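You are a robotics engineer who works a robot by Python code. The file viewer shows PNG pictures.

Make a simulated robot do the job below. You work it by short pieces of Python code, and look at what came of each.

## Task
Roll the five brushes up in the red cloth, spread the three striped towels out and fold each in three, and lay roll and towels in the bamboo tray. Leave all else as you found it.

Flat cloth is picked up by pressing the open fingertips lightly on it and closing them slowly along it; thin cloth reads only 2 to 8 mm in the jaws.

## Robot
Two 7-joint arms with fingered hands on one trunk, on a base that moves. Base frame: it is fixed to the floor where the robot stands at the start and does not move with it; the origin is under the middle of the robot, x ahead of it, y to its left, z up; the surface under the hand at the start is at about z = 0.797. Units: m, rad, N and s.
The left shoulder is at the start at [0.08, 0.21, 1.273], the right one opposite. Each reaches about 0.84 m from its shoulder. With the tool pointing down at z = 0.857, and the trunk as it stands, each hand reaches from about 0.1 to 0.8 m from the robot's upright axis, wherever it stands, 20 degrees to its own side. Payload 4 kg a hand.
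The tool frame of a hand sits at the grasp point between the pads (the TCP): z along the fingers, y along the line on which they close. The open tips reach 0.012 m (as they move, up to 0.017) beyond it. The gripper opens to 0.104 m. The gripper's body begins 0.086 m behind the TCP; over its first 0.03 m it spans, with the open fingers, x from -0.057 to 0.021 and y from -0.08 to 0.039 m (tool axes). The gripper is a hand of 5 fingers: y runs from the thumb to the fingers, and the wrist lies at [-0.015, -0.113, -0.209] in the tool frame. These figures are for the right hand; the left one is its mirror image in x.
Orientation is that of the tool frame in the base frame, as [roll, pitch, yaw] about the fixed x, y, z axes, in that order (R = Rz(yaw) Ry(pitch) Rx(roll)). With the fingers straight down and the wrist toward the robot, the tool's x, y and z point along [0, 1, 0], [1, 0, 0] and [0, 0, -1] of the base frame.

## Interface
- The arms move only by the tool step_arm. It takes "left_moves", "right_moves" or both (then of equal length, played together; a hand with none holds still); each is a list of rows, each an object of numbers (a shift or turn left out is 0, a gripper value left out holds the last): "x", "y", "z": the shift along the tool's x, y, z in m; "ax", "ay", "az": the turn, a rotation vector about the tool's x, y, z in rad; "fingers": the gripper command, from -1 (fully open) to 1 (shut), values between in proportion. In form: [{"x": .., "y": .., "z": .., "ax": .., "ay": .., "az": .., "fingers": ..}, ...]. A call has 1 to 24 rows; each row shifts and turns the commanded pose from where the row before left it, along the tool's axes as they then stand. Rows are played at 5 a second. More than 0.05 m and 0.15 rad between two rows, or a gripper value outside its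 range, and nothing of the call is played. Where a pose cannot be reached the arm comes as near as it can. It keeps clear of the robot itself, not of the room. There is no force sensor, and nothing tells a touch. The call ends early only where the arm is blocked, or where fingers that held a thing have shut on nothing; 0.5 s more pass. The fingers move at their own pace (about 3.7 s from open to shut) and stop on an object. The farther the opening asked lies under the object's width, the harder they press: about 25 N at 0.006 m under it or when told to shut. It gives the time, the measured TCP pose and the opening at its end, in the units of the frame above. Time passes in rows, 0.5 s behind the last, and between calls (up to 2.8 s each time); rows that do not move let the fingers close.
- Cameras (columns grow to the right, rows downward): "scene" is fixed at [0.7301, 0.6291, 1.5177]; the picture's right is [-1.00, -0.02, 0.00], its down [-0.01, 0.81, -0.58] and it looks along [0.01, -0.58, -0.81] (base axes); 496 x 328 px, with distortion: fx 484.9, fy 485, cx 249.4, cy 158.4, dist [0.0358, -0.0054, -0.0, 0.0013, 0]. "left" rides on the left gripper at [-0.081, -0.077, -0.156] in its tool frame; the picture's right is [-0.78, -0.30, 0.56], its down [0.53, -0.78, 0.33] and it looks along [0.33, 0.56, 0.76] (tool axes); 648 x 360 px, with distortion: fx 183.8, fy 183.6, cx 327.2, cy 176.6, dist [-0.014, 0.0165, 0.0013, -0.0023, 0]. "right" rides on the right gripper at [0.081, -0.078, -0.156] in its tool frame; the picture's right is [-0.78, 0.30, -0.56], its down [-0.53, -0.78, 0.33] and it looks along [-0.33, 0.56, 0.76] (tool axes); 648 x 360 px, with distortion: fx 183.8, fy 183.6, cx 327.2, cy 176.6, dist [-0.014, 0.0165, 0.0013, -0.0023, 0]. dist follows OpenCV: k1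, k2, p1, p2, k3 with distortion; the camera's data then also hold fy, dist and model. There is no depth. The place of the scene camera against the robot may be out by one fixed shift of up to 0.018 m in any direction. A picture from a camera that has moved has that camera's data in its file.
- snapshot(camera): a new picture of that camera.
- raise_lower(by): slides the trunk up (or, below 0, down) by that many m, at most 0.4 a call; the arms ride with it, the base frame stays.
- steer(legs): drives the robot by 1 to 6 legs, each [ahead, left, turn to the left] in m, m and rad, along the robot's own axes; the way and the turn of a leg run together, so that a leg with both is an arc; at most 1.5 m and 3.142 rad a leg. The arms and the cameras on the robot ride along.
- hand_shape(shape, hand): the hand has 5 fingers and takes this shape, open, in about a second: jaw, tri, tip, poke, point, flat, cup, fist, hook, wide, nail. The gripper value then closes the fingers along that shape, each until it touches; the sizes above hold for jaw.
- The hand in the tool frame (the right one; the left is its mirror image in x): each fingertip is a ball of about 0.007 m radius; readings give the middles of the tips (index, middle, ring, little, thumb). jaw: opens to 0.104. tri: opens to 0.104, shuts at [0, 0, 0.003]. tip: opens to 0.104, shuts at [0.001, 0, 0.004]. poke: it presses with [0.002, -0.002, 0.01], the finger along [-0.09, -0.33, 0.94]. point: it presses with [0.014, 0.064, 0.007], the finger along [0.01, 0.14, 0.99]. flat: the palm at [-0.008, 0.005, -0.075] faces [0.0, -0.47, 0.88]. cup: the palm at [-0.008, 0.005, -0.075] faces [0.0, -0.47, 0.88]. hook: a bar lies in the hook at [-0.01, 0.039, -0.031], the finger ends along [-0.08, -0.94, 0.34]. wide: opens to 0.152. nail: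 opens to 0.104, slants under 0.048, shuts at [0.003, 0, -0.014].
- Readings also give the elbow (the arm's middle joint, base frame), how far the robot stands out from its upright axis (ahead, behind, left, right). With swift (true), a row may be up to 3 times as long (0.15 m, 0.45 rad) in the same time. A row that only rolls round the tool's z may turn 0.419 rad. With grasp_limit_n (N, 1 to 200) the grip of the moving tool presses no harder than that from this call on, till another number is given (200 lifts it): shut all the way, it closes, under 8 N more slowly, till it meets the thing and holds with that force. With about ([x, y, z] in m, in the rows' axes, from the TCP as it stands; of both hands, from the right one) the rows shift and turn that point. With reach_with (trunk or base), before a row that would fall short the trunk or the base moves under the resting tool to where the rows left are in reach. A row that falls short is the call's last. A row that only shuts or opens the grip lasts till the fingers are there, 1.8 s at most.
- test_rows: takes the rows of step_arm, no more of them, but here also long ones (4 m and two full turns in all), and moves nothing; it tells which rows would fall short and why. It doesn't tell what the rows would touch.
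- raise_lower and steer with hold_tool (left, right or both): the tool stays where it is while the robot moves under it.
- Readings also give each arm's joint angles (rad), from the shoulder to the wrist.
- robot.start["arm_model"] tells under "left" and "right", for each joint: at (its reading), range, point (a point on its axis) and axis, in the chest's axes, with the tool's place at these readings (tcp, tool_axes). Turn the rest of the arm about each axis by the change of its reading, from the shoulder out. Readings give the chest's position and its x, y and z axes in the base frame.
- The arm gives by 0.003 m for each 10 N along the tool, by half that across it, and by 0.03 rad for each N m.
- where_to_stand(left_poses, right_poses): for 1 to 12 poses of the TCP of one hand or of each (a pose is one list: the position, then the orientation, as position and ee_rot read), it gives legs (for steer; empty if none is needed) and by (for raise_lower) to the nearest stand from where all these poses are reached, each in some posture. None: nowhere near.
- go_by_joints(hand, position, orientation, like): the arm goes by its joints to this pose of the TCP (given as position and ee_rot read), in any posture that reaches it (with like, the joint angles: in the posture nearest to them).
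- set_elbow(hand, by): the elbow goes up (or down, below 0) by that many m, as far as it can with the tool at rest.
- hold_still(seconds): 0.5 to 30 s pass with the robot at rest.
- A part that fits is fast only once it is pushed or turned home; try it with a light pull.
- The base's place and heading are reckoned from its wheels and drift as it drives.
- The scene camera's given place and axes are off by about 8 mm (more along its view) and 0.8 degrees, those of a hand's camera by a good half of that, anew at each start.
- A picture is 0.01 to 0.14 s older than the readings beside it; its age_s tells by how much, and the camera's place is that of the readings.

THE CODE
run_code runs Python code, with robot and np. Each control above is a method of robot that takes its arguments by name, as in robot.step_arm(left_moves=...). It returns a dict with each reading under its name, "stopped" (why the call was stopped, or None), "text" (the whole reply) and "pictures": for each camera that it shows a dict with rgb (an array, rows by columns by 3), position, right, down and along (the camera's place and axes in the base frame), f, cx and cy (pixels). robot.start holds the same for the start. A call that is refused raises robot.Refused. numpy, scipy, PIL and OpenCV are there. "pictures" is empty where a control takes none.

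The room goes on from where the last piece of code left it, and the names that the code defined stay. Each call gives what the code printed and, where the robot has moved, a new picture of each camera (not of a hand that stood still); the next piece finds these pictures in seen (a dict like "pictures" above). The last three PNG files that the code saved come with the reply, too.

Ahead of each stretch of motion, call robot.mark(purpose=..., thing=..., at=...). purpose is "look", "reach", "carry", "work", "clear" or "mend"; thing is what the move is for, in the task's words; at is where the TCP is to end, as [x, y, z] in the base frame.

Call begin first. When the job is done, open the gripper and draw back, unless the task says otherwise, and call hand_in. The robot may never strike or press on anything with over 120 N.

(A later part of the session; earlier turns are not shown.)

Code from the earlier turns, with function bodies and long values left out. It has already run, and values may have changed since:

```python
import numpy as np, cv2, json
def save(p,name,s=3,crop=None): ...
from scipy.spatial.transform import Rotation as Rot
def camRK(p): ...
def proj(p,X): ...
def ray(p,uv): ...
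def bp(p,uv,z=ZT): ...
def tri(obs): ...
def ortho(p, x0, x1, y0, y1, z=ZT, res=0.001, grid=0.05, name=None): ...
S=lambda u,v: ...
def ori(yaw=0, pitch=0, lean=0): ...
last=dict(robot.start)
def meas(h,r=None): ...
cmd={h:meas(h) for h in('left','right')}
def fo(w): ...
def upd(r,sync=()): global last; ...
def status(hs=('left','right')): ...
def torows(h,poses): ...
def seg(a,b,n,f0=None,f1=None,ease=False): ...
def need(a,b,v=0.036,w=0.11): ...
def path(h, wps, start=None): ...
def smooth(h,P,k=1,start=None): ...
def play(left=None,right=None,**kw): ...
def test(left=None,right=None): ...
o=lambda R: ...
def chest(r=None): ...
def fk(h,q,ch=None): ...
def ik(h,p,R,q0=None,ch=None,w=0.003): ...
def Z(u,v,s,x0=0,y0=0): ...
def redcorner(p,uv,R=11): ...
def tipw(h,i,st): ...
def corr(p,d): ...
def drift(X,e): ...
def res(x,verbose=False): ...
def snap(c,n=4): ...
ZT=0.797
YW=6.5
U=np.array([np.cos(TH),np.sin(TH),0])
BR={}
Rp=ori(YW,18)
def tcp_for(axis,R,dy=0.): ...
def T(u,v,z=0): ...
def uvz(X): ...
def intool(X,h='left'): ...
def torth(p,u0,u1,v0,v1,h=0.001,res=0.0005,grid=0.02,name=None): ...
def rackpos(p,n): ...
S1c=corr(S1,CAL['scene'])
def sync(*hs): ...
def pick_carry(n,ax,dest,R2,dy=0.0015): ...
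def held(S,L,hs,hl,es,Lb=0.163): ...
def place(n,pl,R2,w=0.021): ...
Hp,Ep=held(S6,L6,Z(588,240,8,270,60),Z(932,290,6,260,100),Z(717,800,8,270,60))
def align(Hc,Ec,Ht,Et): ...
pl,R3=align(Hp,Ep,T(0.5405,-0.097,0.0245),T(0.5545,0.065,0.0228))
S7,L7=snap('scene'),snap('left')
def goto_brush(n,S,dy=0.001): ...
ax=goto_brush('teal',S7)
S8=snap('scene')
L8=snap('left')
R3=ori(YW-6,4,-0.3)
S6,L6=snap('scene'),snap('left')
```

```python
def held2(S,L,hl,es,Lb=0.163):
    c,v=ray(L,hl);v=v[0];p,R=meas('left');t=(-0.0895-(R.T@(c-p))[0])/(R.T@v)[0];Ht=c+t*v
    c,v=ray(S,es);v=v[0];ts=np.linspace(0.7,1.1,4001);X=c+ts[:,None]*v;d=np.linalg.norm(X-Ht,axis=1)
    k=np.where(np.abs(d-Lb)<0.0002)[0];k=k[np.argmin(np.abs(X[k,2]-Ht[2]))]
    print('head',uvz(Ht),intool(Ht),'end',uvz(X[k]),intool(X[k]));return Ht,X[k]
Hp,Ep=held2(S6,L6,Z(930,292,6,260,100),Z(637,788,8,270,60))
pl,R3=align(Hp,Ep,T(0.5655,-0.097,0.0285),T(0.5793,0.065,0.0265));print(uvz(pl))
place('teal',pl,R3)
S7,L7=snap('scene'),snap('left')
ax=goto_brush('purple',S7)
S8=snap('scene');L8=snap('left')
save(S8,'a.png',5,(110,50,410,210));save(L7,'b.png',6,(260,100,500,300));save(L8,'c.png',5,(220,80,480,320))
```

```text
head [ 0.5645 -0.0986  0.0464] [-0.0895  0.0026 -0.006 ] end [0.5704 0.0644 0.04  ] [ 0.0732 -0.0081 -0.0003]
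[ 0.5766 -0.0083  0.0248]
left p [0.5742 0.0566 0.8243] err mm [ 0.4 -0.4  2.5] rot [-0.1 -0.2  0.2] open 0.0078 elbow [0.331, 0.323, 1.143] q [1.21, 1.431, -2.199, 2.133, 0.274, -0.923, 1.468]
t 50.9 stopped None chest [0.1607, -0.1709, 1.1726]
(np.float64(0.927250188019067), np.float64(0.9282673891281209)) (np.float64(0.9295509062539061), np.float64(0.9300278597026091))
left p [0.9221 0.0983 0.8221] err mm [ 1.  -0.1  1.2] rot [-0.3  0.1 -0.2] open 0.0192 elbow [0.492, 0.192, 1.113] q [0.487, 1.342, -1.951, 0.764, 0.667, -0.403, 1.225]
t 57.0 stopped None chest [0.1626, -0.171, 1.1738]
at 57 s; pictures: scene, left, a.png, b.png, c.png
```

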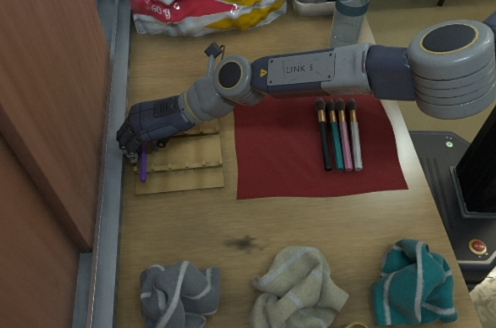

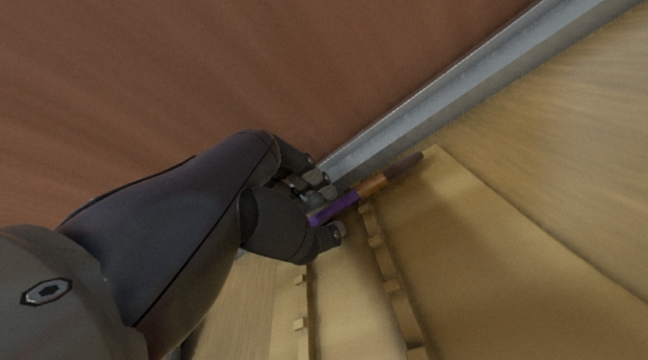

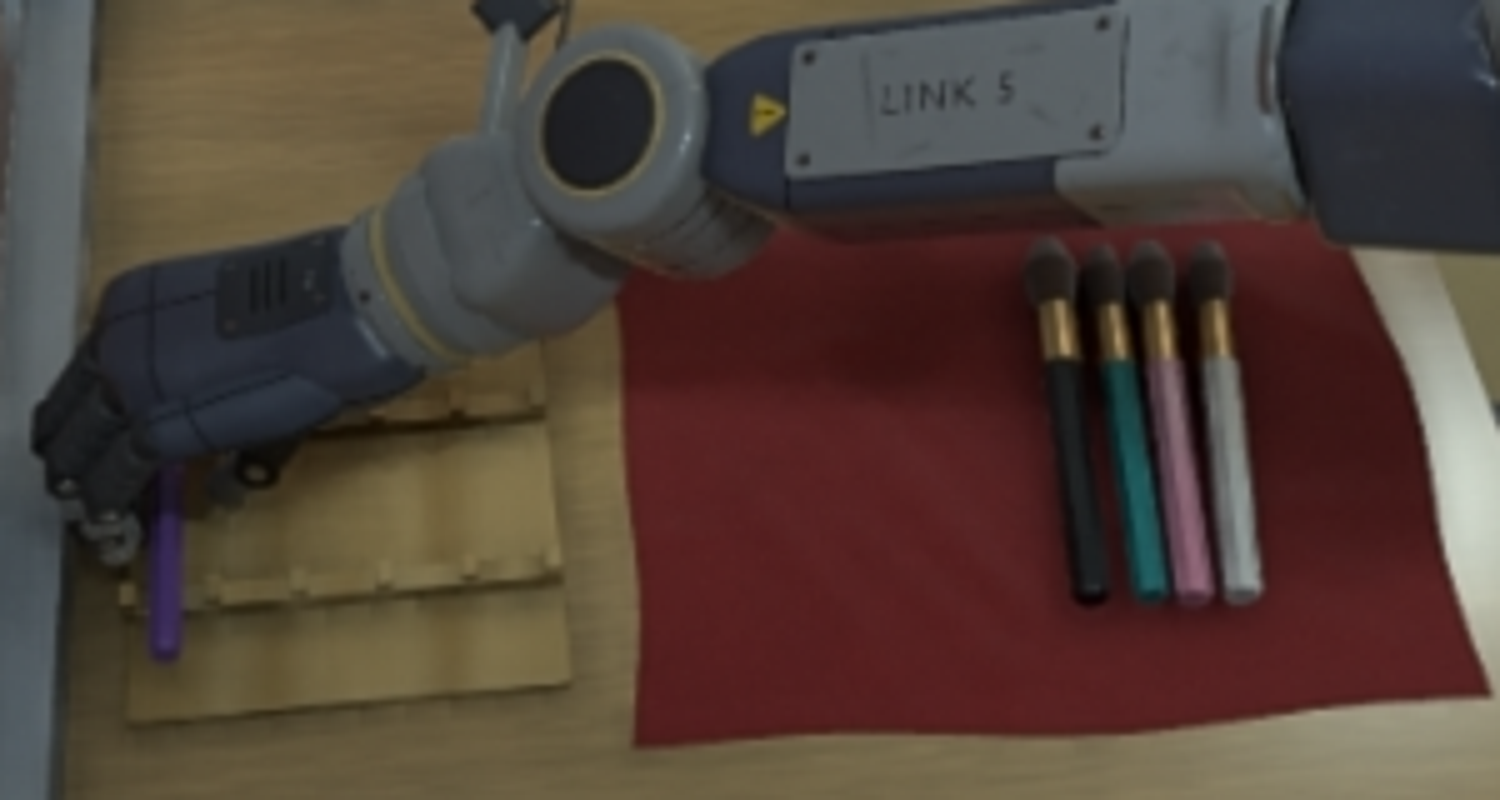

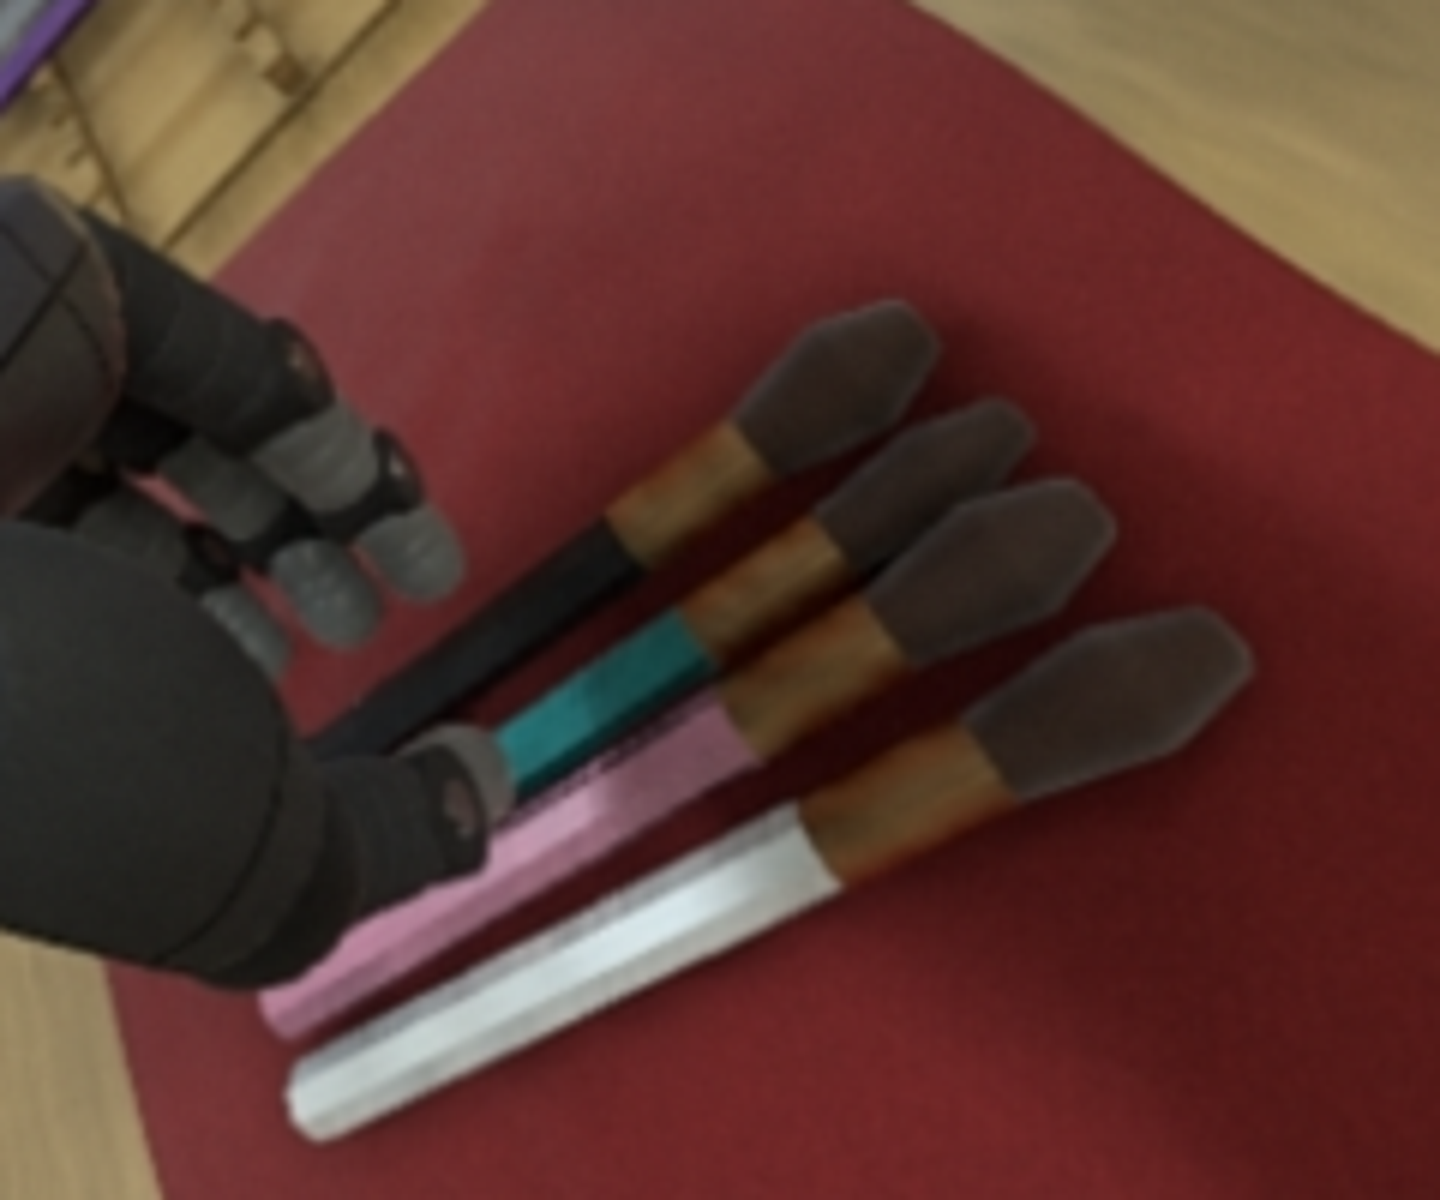

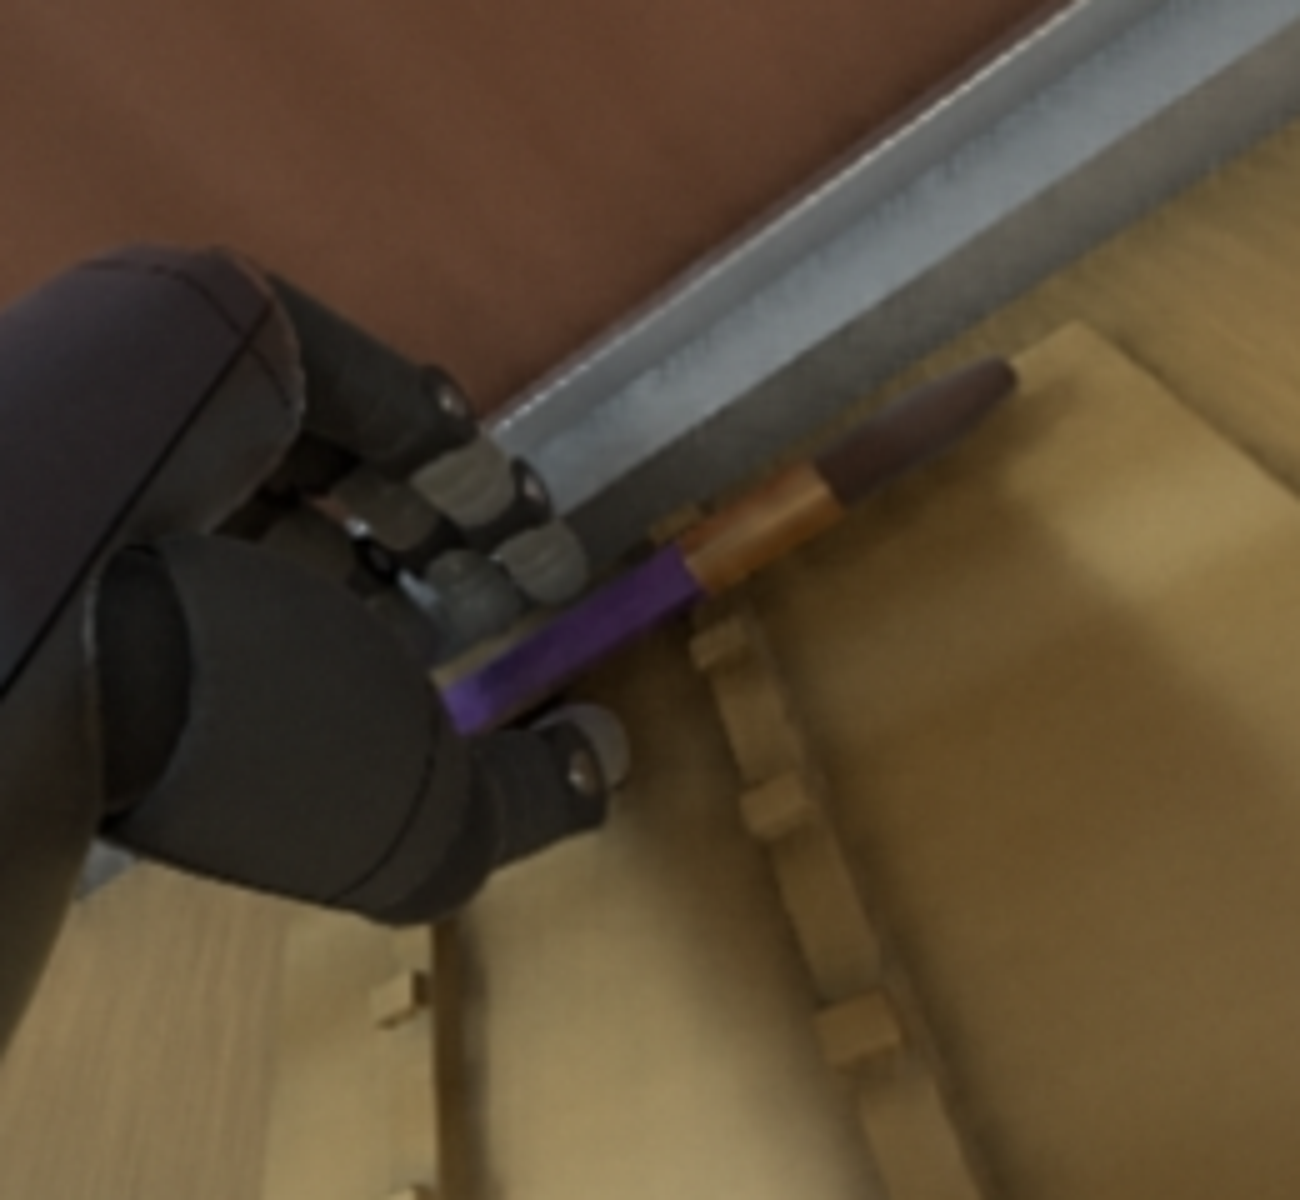

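```python
for n,pts in(('black',[(1092,592),(1062,368),(1046,255)]),('teal',[(1151,595),(1117,370),(1099,258)]),('pink',[(1195,595),(1163,368),(1147,255)]),('white',[(1245,590),(1220,365),(1208,255)])):
    print(n,uvz(bp(S8,[Z(*q,5,110,50) for q in pts],ZT+0.0105)).round(4).tolist())
R3=ori(YW-5,8,-0.3)
pick_carry('purple',ax,T(0.587,-0.009,0.038),R3,0.001)
S6,L6=snap('scene'),snap('left')
save(S6,'a.png',8,(270,60,420,200));save(L6,'b.png',6,(260,100,500,300))
```

```text
black [[0.6027, 0.0622, 0.0105], [0.5944, -0.0403, 0.0105], [0.5901, -0.0976, 0.0105]]
teal [[0.582, 0.0653, 0.0105], [0.5738, -0.0375, 0.0105], [0.5697, -0.0942, 0.0105]]
pink [[0.5665, 0.0667, 0.0105], [0.5562, -0.037, 0.0105], [0.5506, -0.0941, 0.0105]]
white [[0.5483, 0.0661, 0.0105], [0.5343, -0.0365, 0.0105], [0.5267, -0.092, 0.0105]]
0.0063 [[-0.0065, 0.0117, 0.004], [0.0105, 0.0105, 0.0042], [0.028, 0.0078, -0.0005], [0.043, 0.0062, -0.0113], [-0.0013, -0.0124, 0.0035]]
left p [0.5832 0.0592 0.8365] err mm [-1.   1.7  1.5] rot [ 0.1 -0.1  0.1] open 0.0063 elbow [0.318, 0.326, 1.131] q [1.255, 1.388, -2.183, 2.152, 0.185, -0.96, 1.522]
t 61.8 stopped None chest [0.1613, -0.1706, 1.1744]
at 62 s; pictures: scene, left, a.png, b.png
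```

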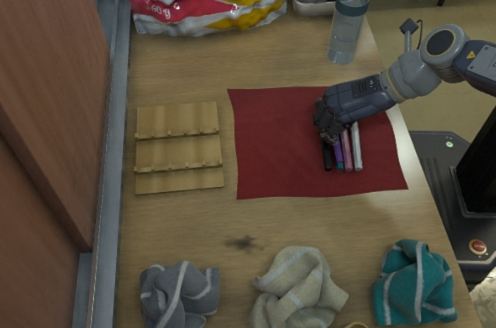

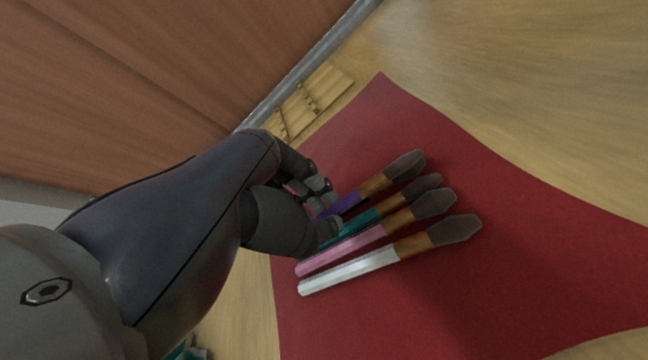

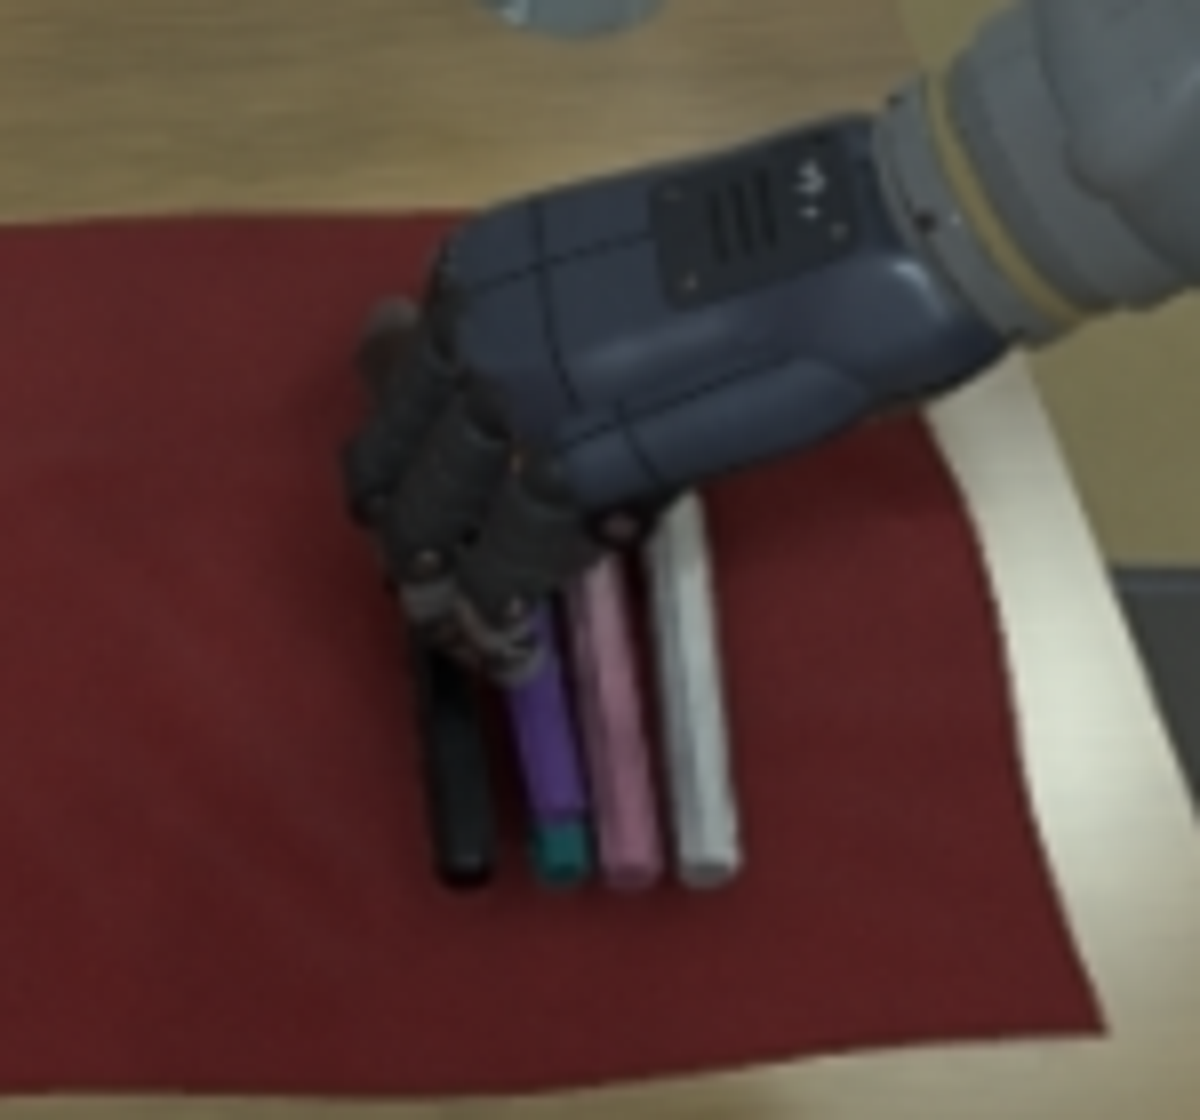

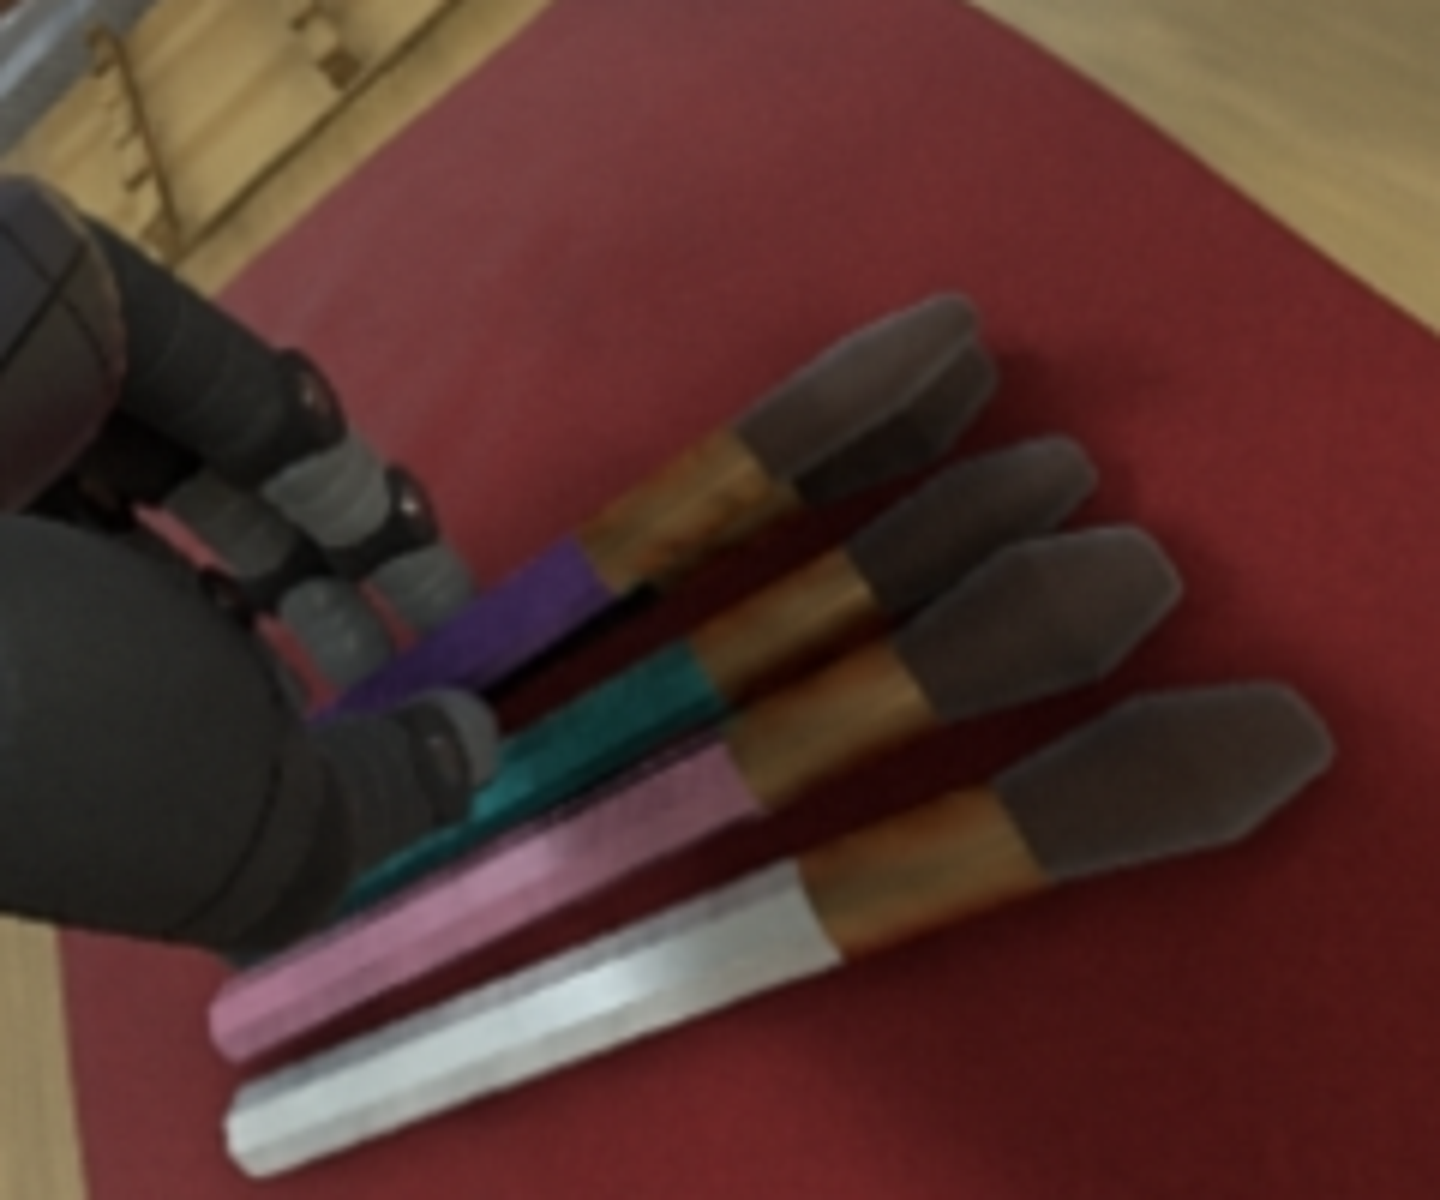

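```python
p,R=meas('left');Hp=p+R@np.array([-0.0895,0.005,0.0]);Ep=p+R@np.array([0.073,-0.006,0.0])
print(uvz(Hp),uvz(Ep),proj(L6,Hp),Z(960,305,6,260,100),proj(S6,Ep),Z(560,808,8,270,60))
pl,R3=align(Hp,Ep,T(0.5795,-0.096,0.030),T(0.5923,0.066,0.0285));print(uvz(pl))
sync('left')
play(left=path('left',[(pl,R3,None,2)]))
robot.mark(purpose="clear",thing="purple brush",at=T(0.570,-0.02,0.04).tolist())
Rg=ori(YW-4,0,0)
play(left=[(pl,R3,fo(0.02)),(pl+[0,0,0.002],R3,fo(0.03))]+seg((pl+[0,0,0.002],R3),(T(0.570,-0.018,0.04),Rg),8,None,fo(0.088)),grasp_limit_n=10);status(['left']);print(last['left_fingertips'])
S7,L7=snap('scene'),snap('left')
save(S7,'a.png',8,(270,60,420,200));save(L7,'b.png',6,(260,100,520,340))
```

```text
[ 0.583  -0.0968  0.0408] [0.5868 0.066  0.0382] [414.2147 149.8293] (419.58333333333337, 150.41666666666666) [339.8234 160.1636] (339.5625, 160.5625)
[ 0.5876 -0.0069  0.0293]
left p [0.5686 0.0464 0.8374] err mm [ 0.2 -0.2  0.4] rot [ 0.  -0.1  0. ] open 0.0858 elbow [0.349, 0.318, 1.152] q [1.145, 1.468, -2.121, 2.159, 0.45, -1.026, 1.497]
t 66.4 stopped None chest [0.1615, -0.1707, 1.1729]
[[-0.0062, 0.0507, 0.0038], [0.0113, 0.0515, 0.0042], [0.0269, 0.0518, -0.0004], [0.0435, 0.0517, -0.017], [0.0003, -0.0517, 0.0028]]
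at 66 s; pictures: scene, left, a.png, b.png
```

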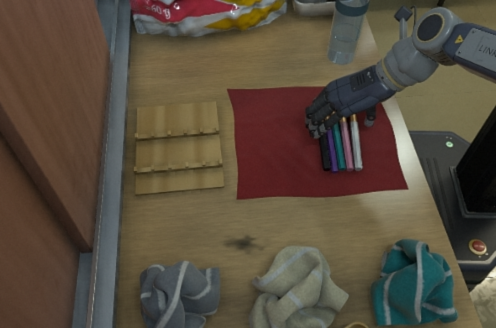

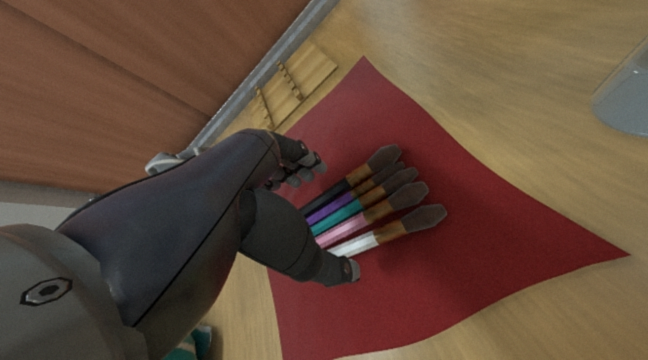

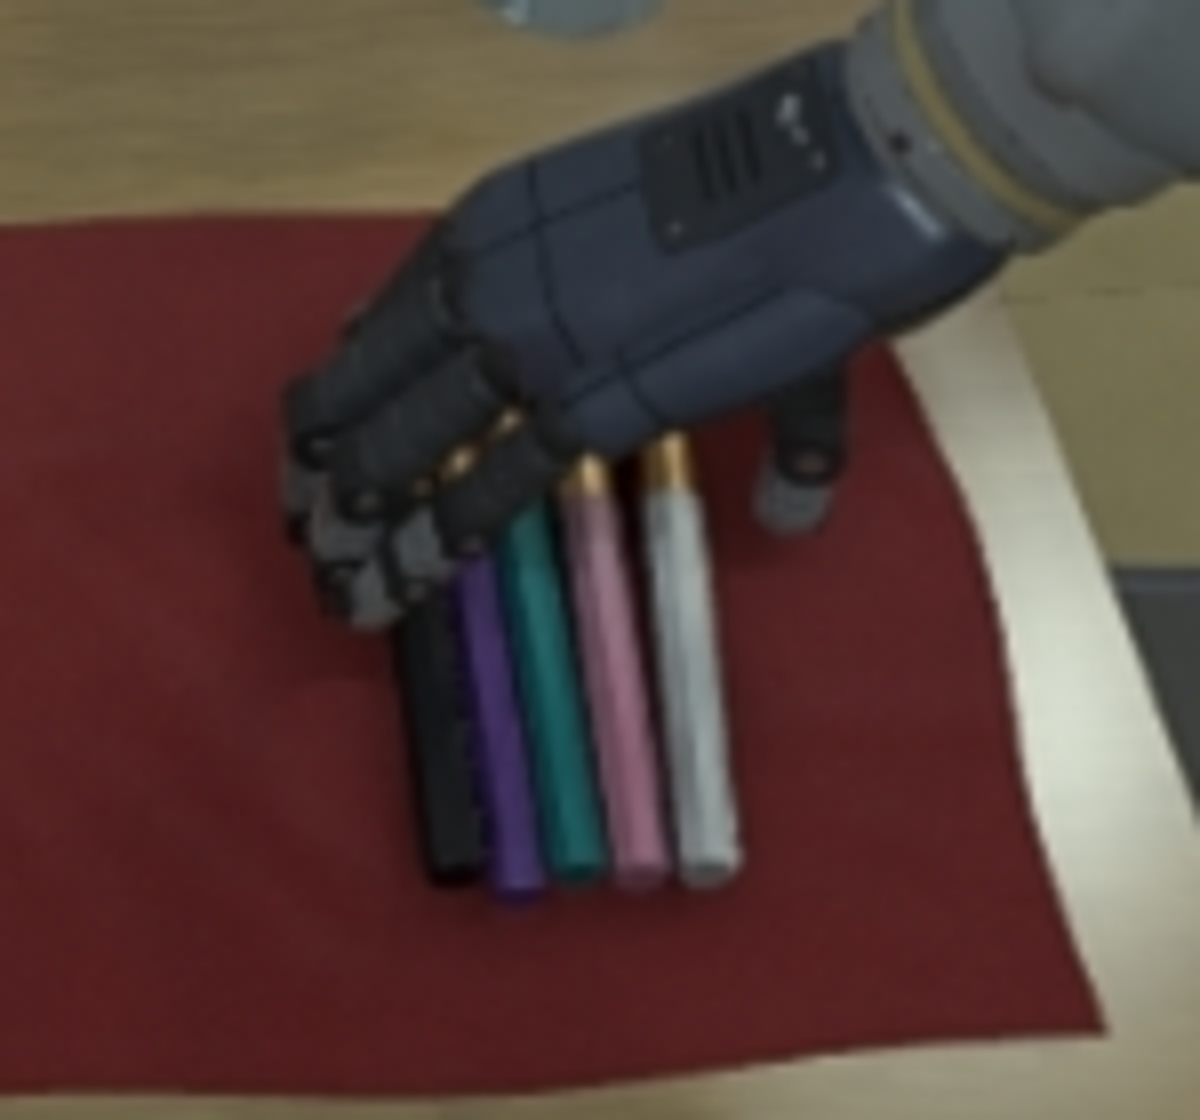

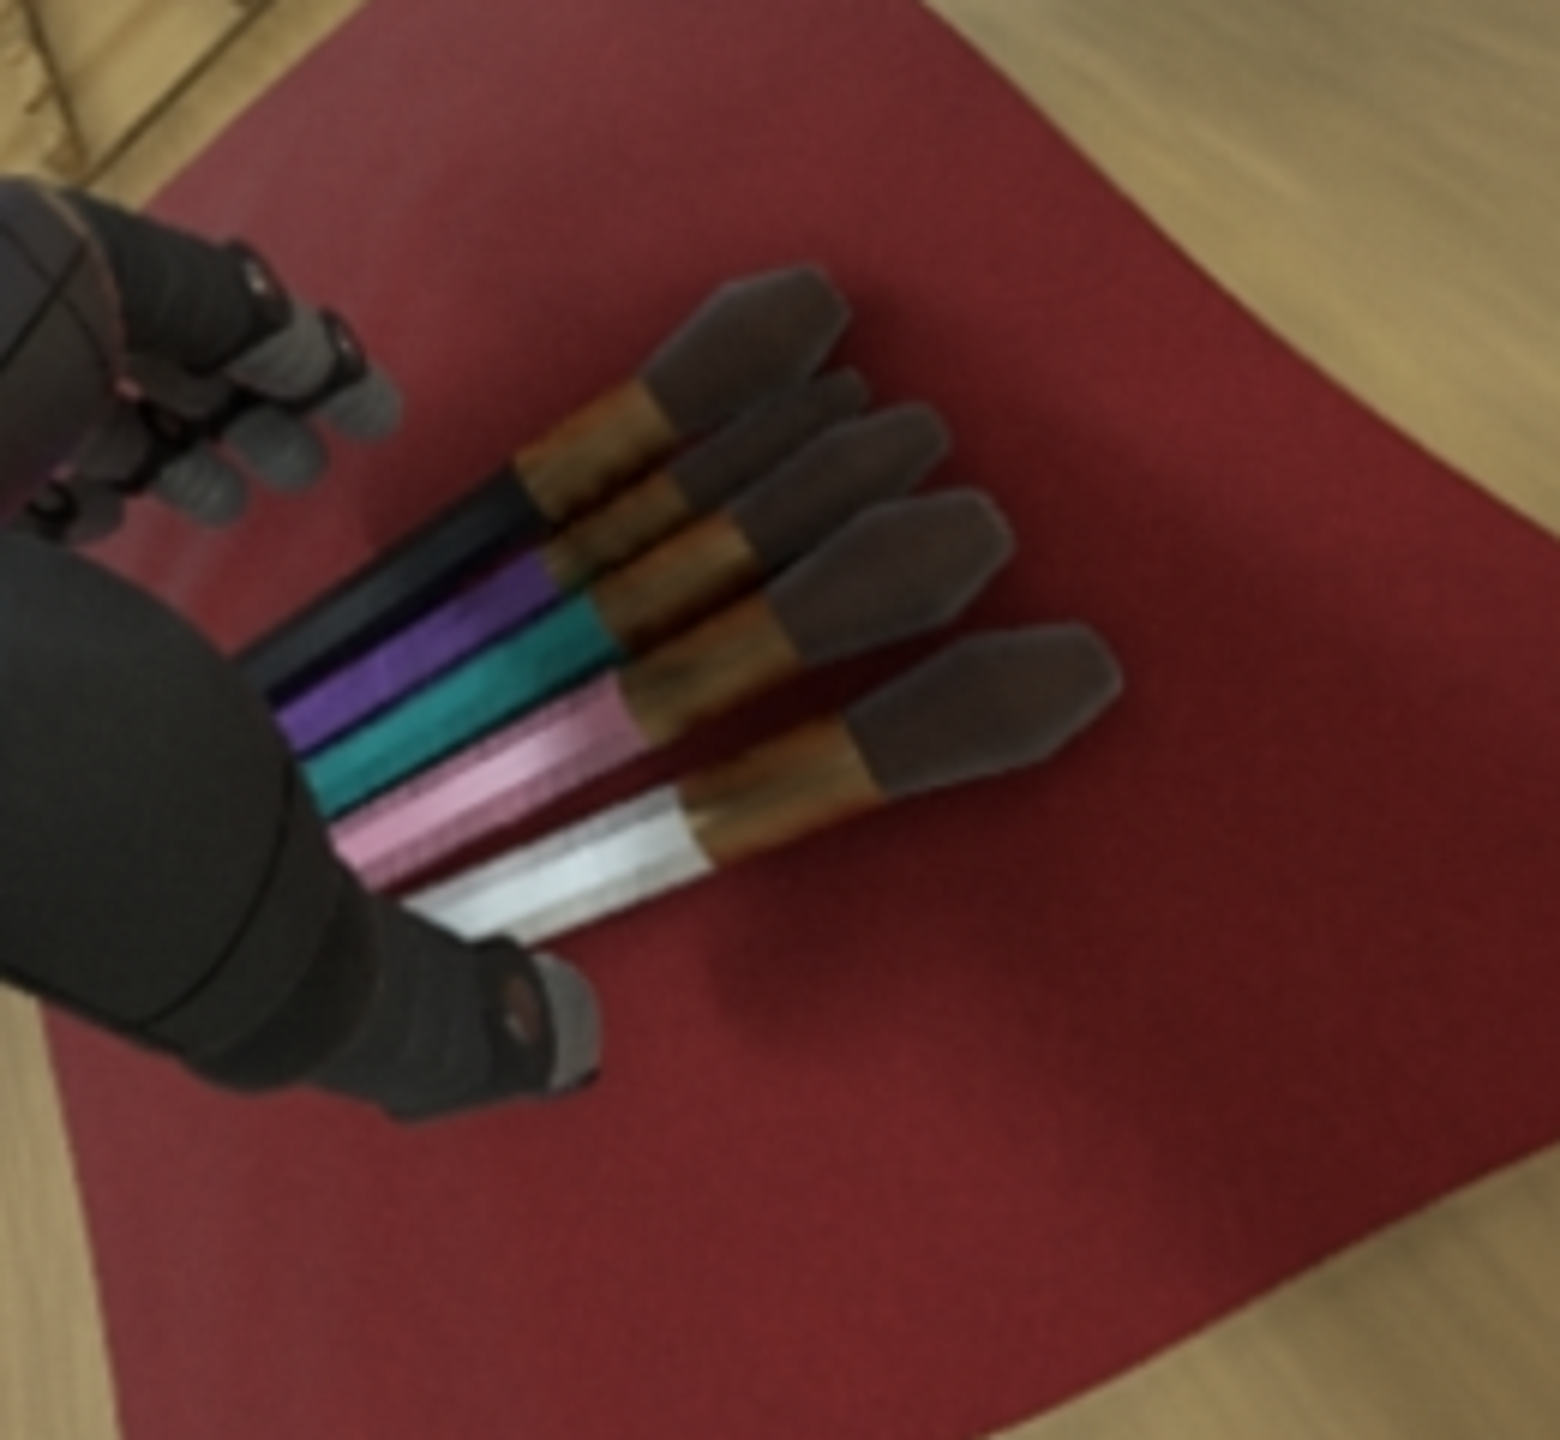

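```python
sync('left')
robot.mark(purpose="work",thing="five brushes",at=T(0.577,-0.018,0.0155).tolist())
a=(T(0.5705,-0.018,0.0158),ori(YW-3.5));b=(T(0.577,-0.018,0.0158),ori(YW-1))
P=path('left',[(a[0],a[1],None,3)])+seg(a,b,11,fo(0.086),fo(0.040))+[(b[0],b[1],None)]*2
play(left=P,grasp_limit_n=12);status(['left']);print(last['left_fingertips'])
S7,L7=snap('scene'),snap('left')
save(S7,'a.png',8,(270,60,420,200));save(L7,'b.png',6,(260,100,520,340))
```

```text
left p [0.5756 0.047  0.8124] err mm [ 0.3 -0.4 -0.4] rot [ 0.   0.1 -0. ] open 0.0414 elbow [0.357, 0.312, 1.128] q [1.114, 1.384, -2.159, 2.089, 0.374, -1.059, 1.548]
t 70.1 stopped None chest [0.1617, -0.1707, 1.1731]
[[-0.005, 0.0269, 0.0041], [0.0118, 0.0257, 0.0037], [0.0275, 0.0286, -0.0004], [0.0425, 0.0299, -0.0113], [-0.0003, -0.031, 0.0029]]
at 71 s; pictures: scene, left, a.png, b.png
```

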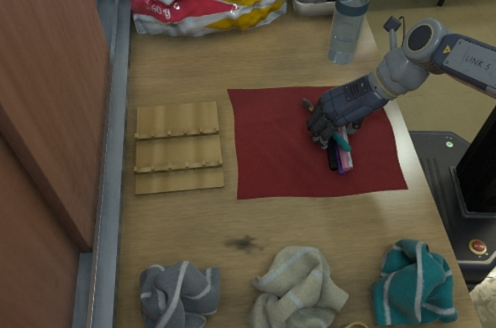

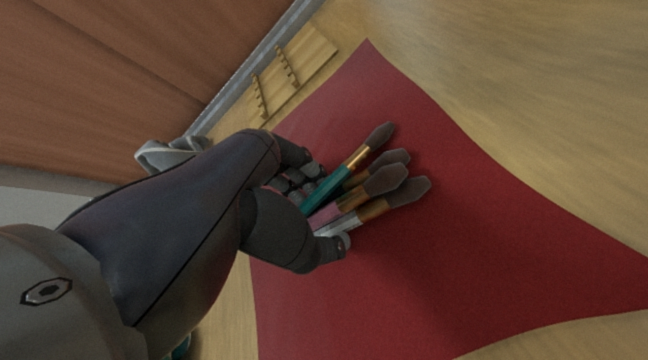

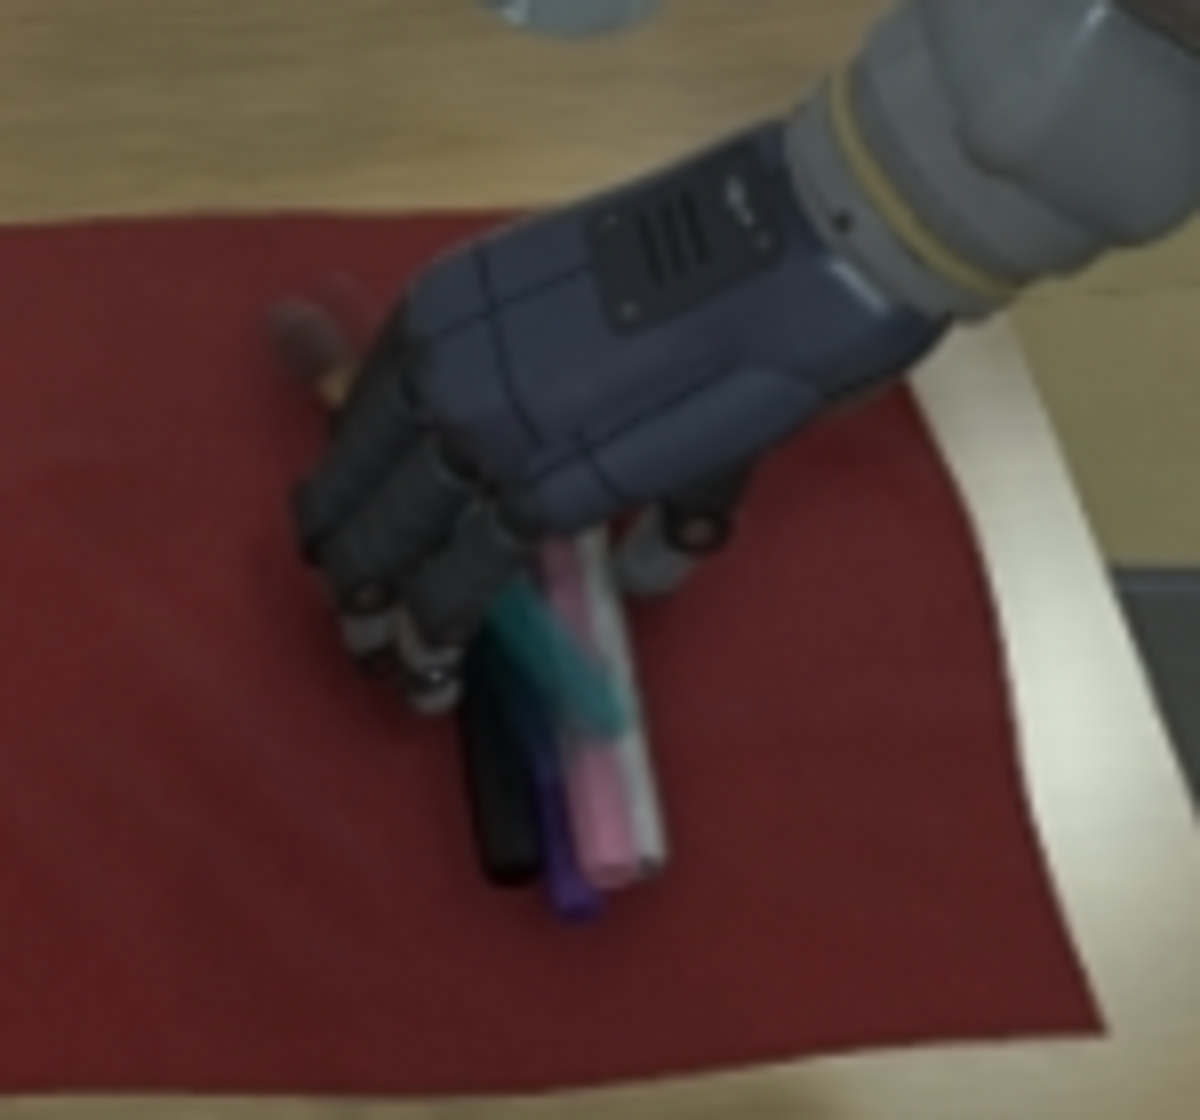

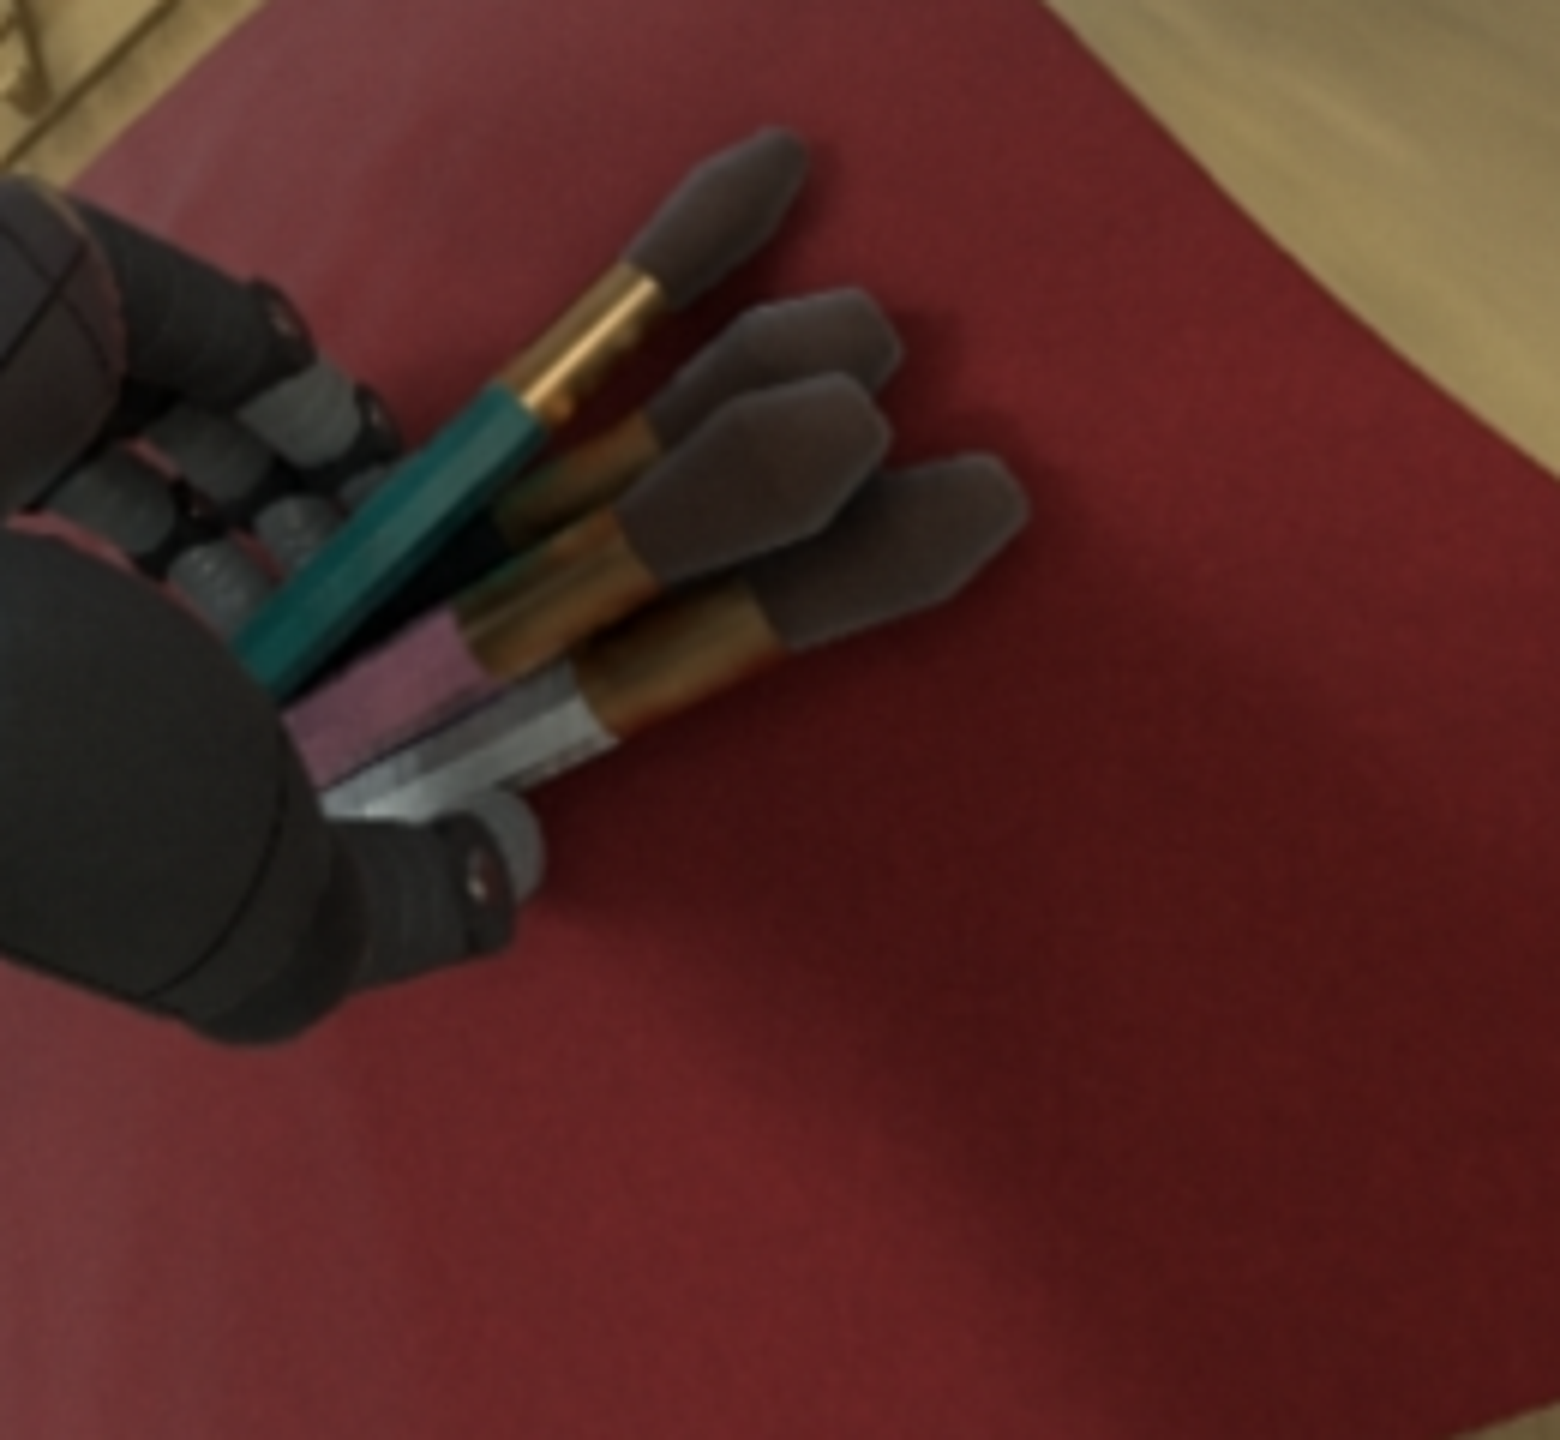

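```python
sync('left');p,R=cmd['left']
robot.mark(purpose="clear",thing="five brushes",at=(p+[0,0,0.04]).tolist())
P=seg((p,R),(p+U*0.003,R),5,fo(0.042),fo(0.058))+seg((p+U*0.003,R),(p+U*0.006+[0,0,0.042],R),5,fo(0.058),fo(0.066))
play(left=P);status(['left'])
S7,L7=snap('scene'),snap('left')
save(S7,'a.png',8,(270,60,420,200));save(L7,'b.png',6,(260,100,520,340))
```

```text
left p [0.5821 0.0478 0.8538] err mm [ 0.5  0.1 -0.6] rot [ 0.  0. -0.] open 0.0654 elbow [0.359, 0.314, 1.161] q [1.107, 1.497, -2.047, 2.145, 0.539, -1.082, 1.506]
t 74.4 stopped None chest [0.1616, -0.1708, 1.1735]
at 74 s; pictures: scene, left, a.png, b.png
```

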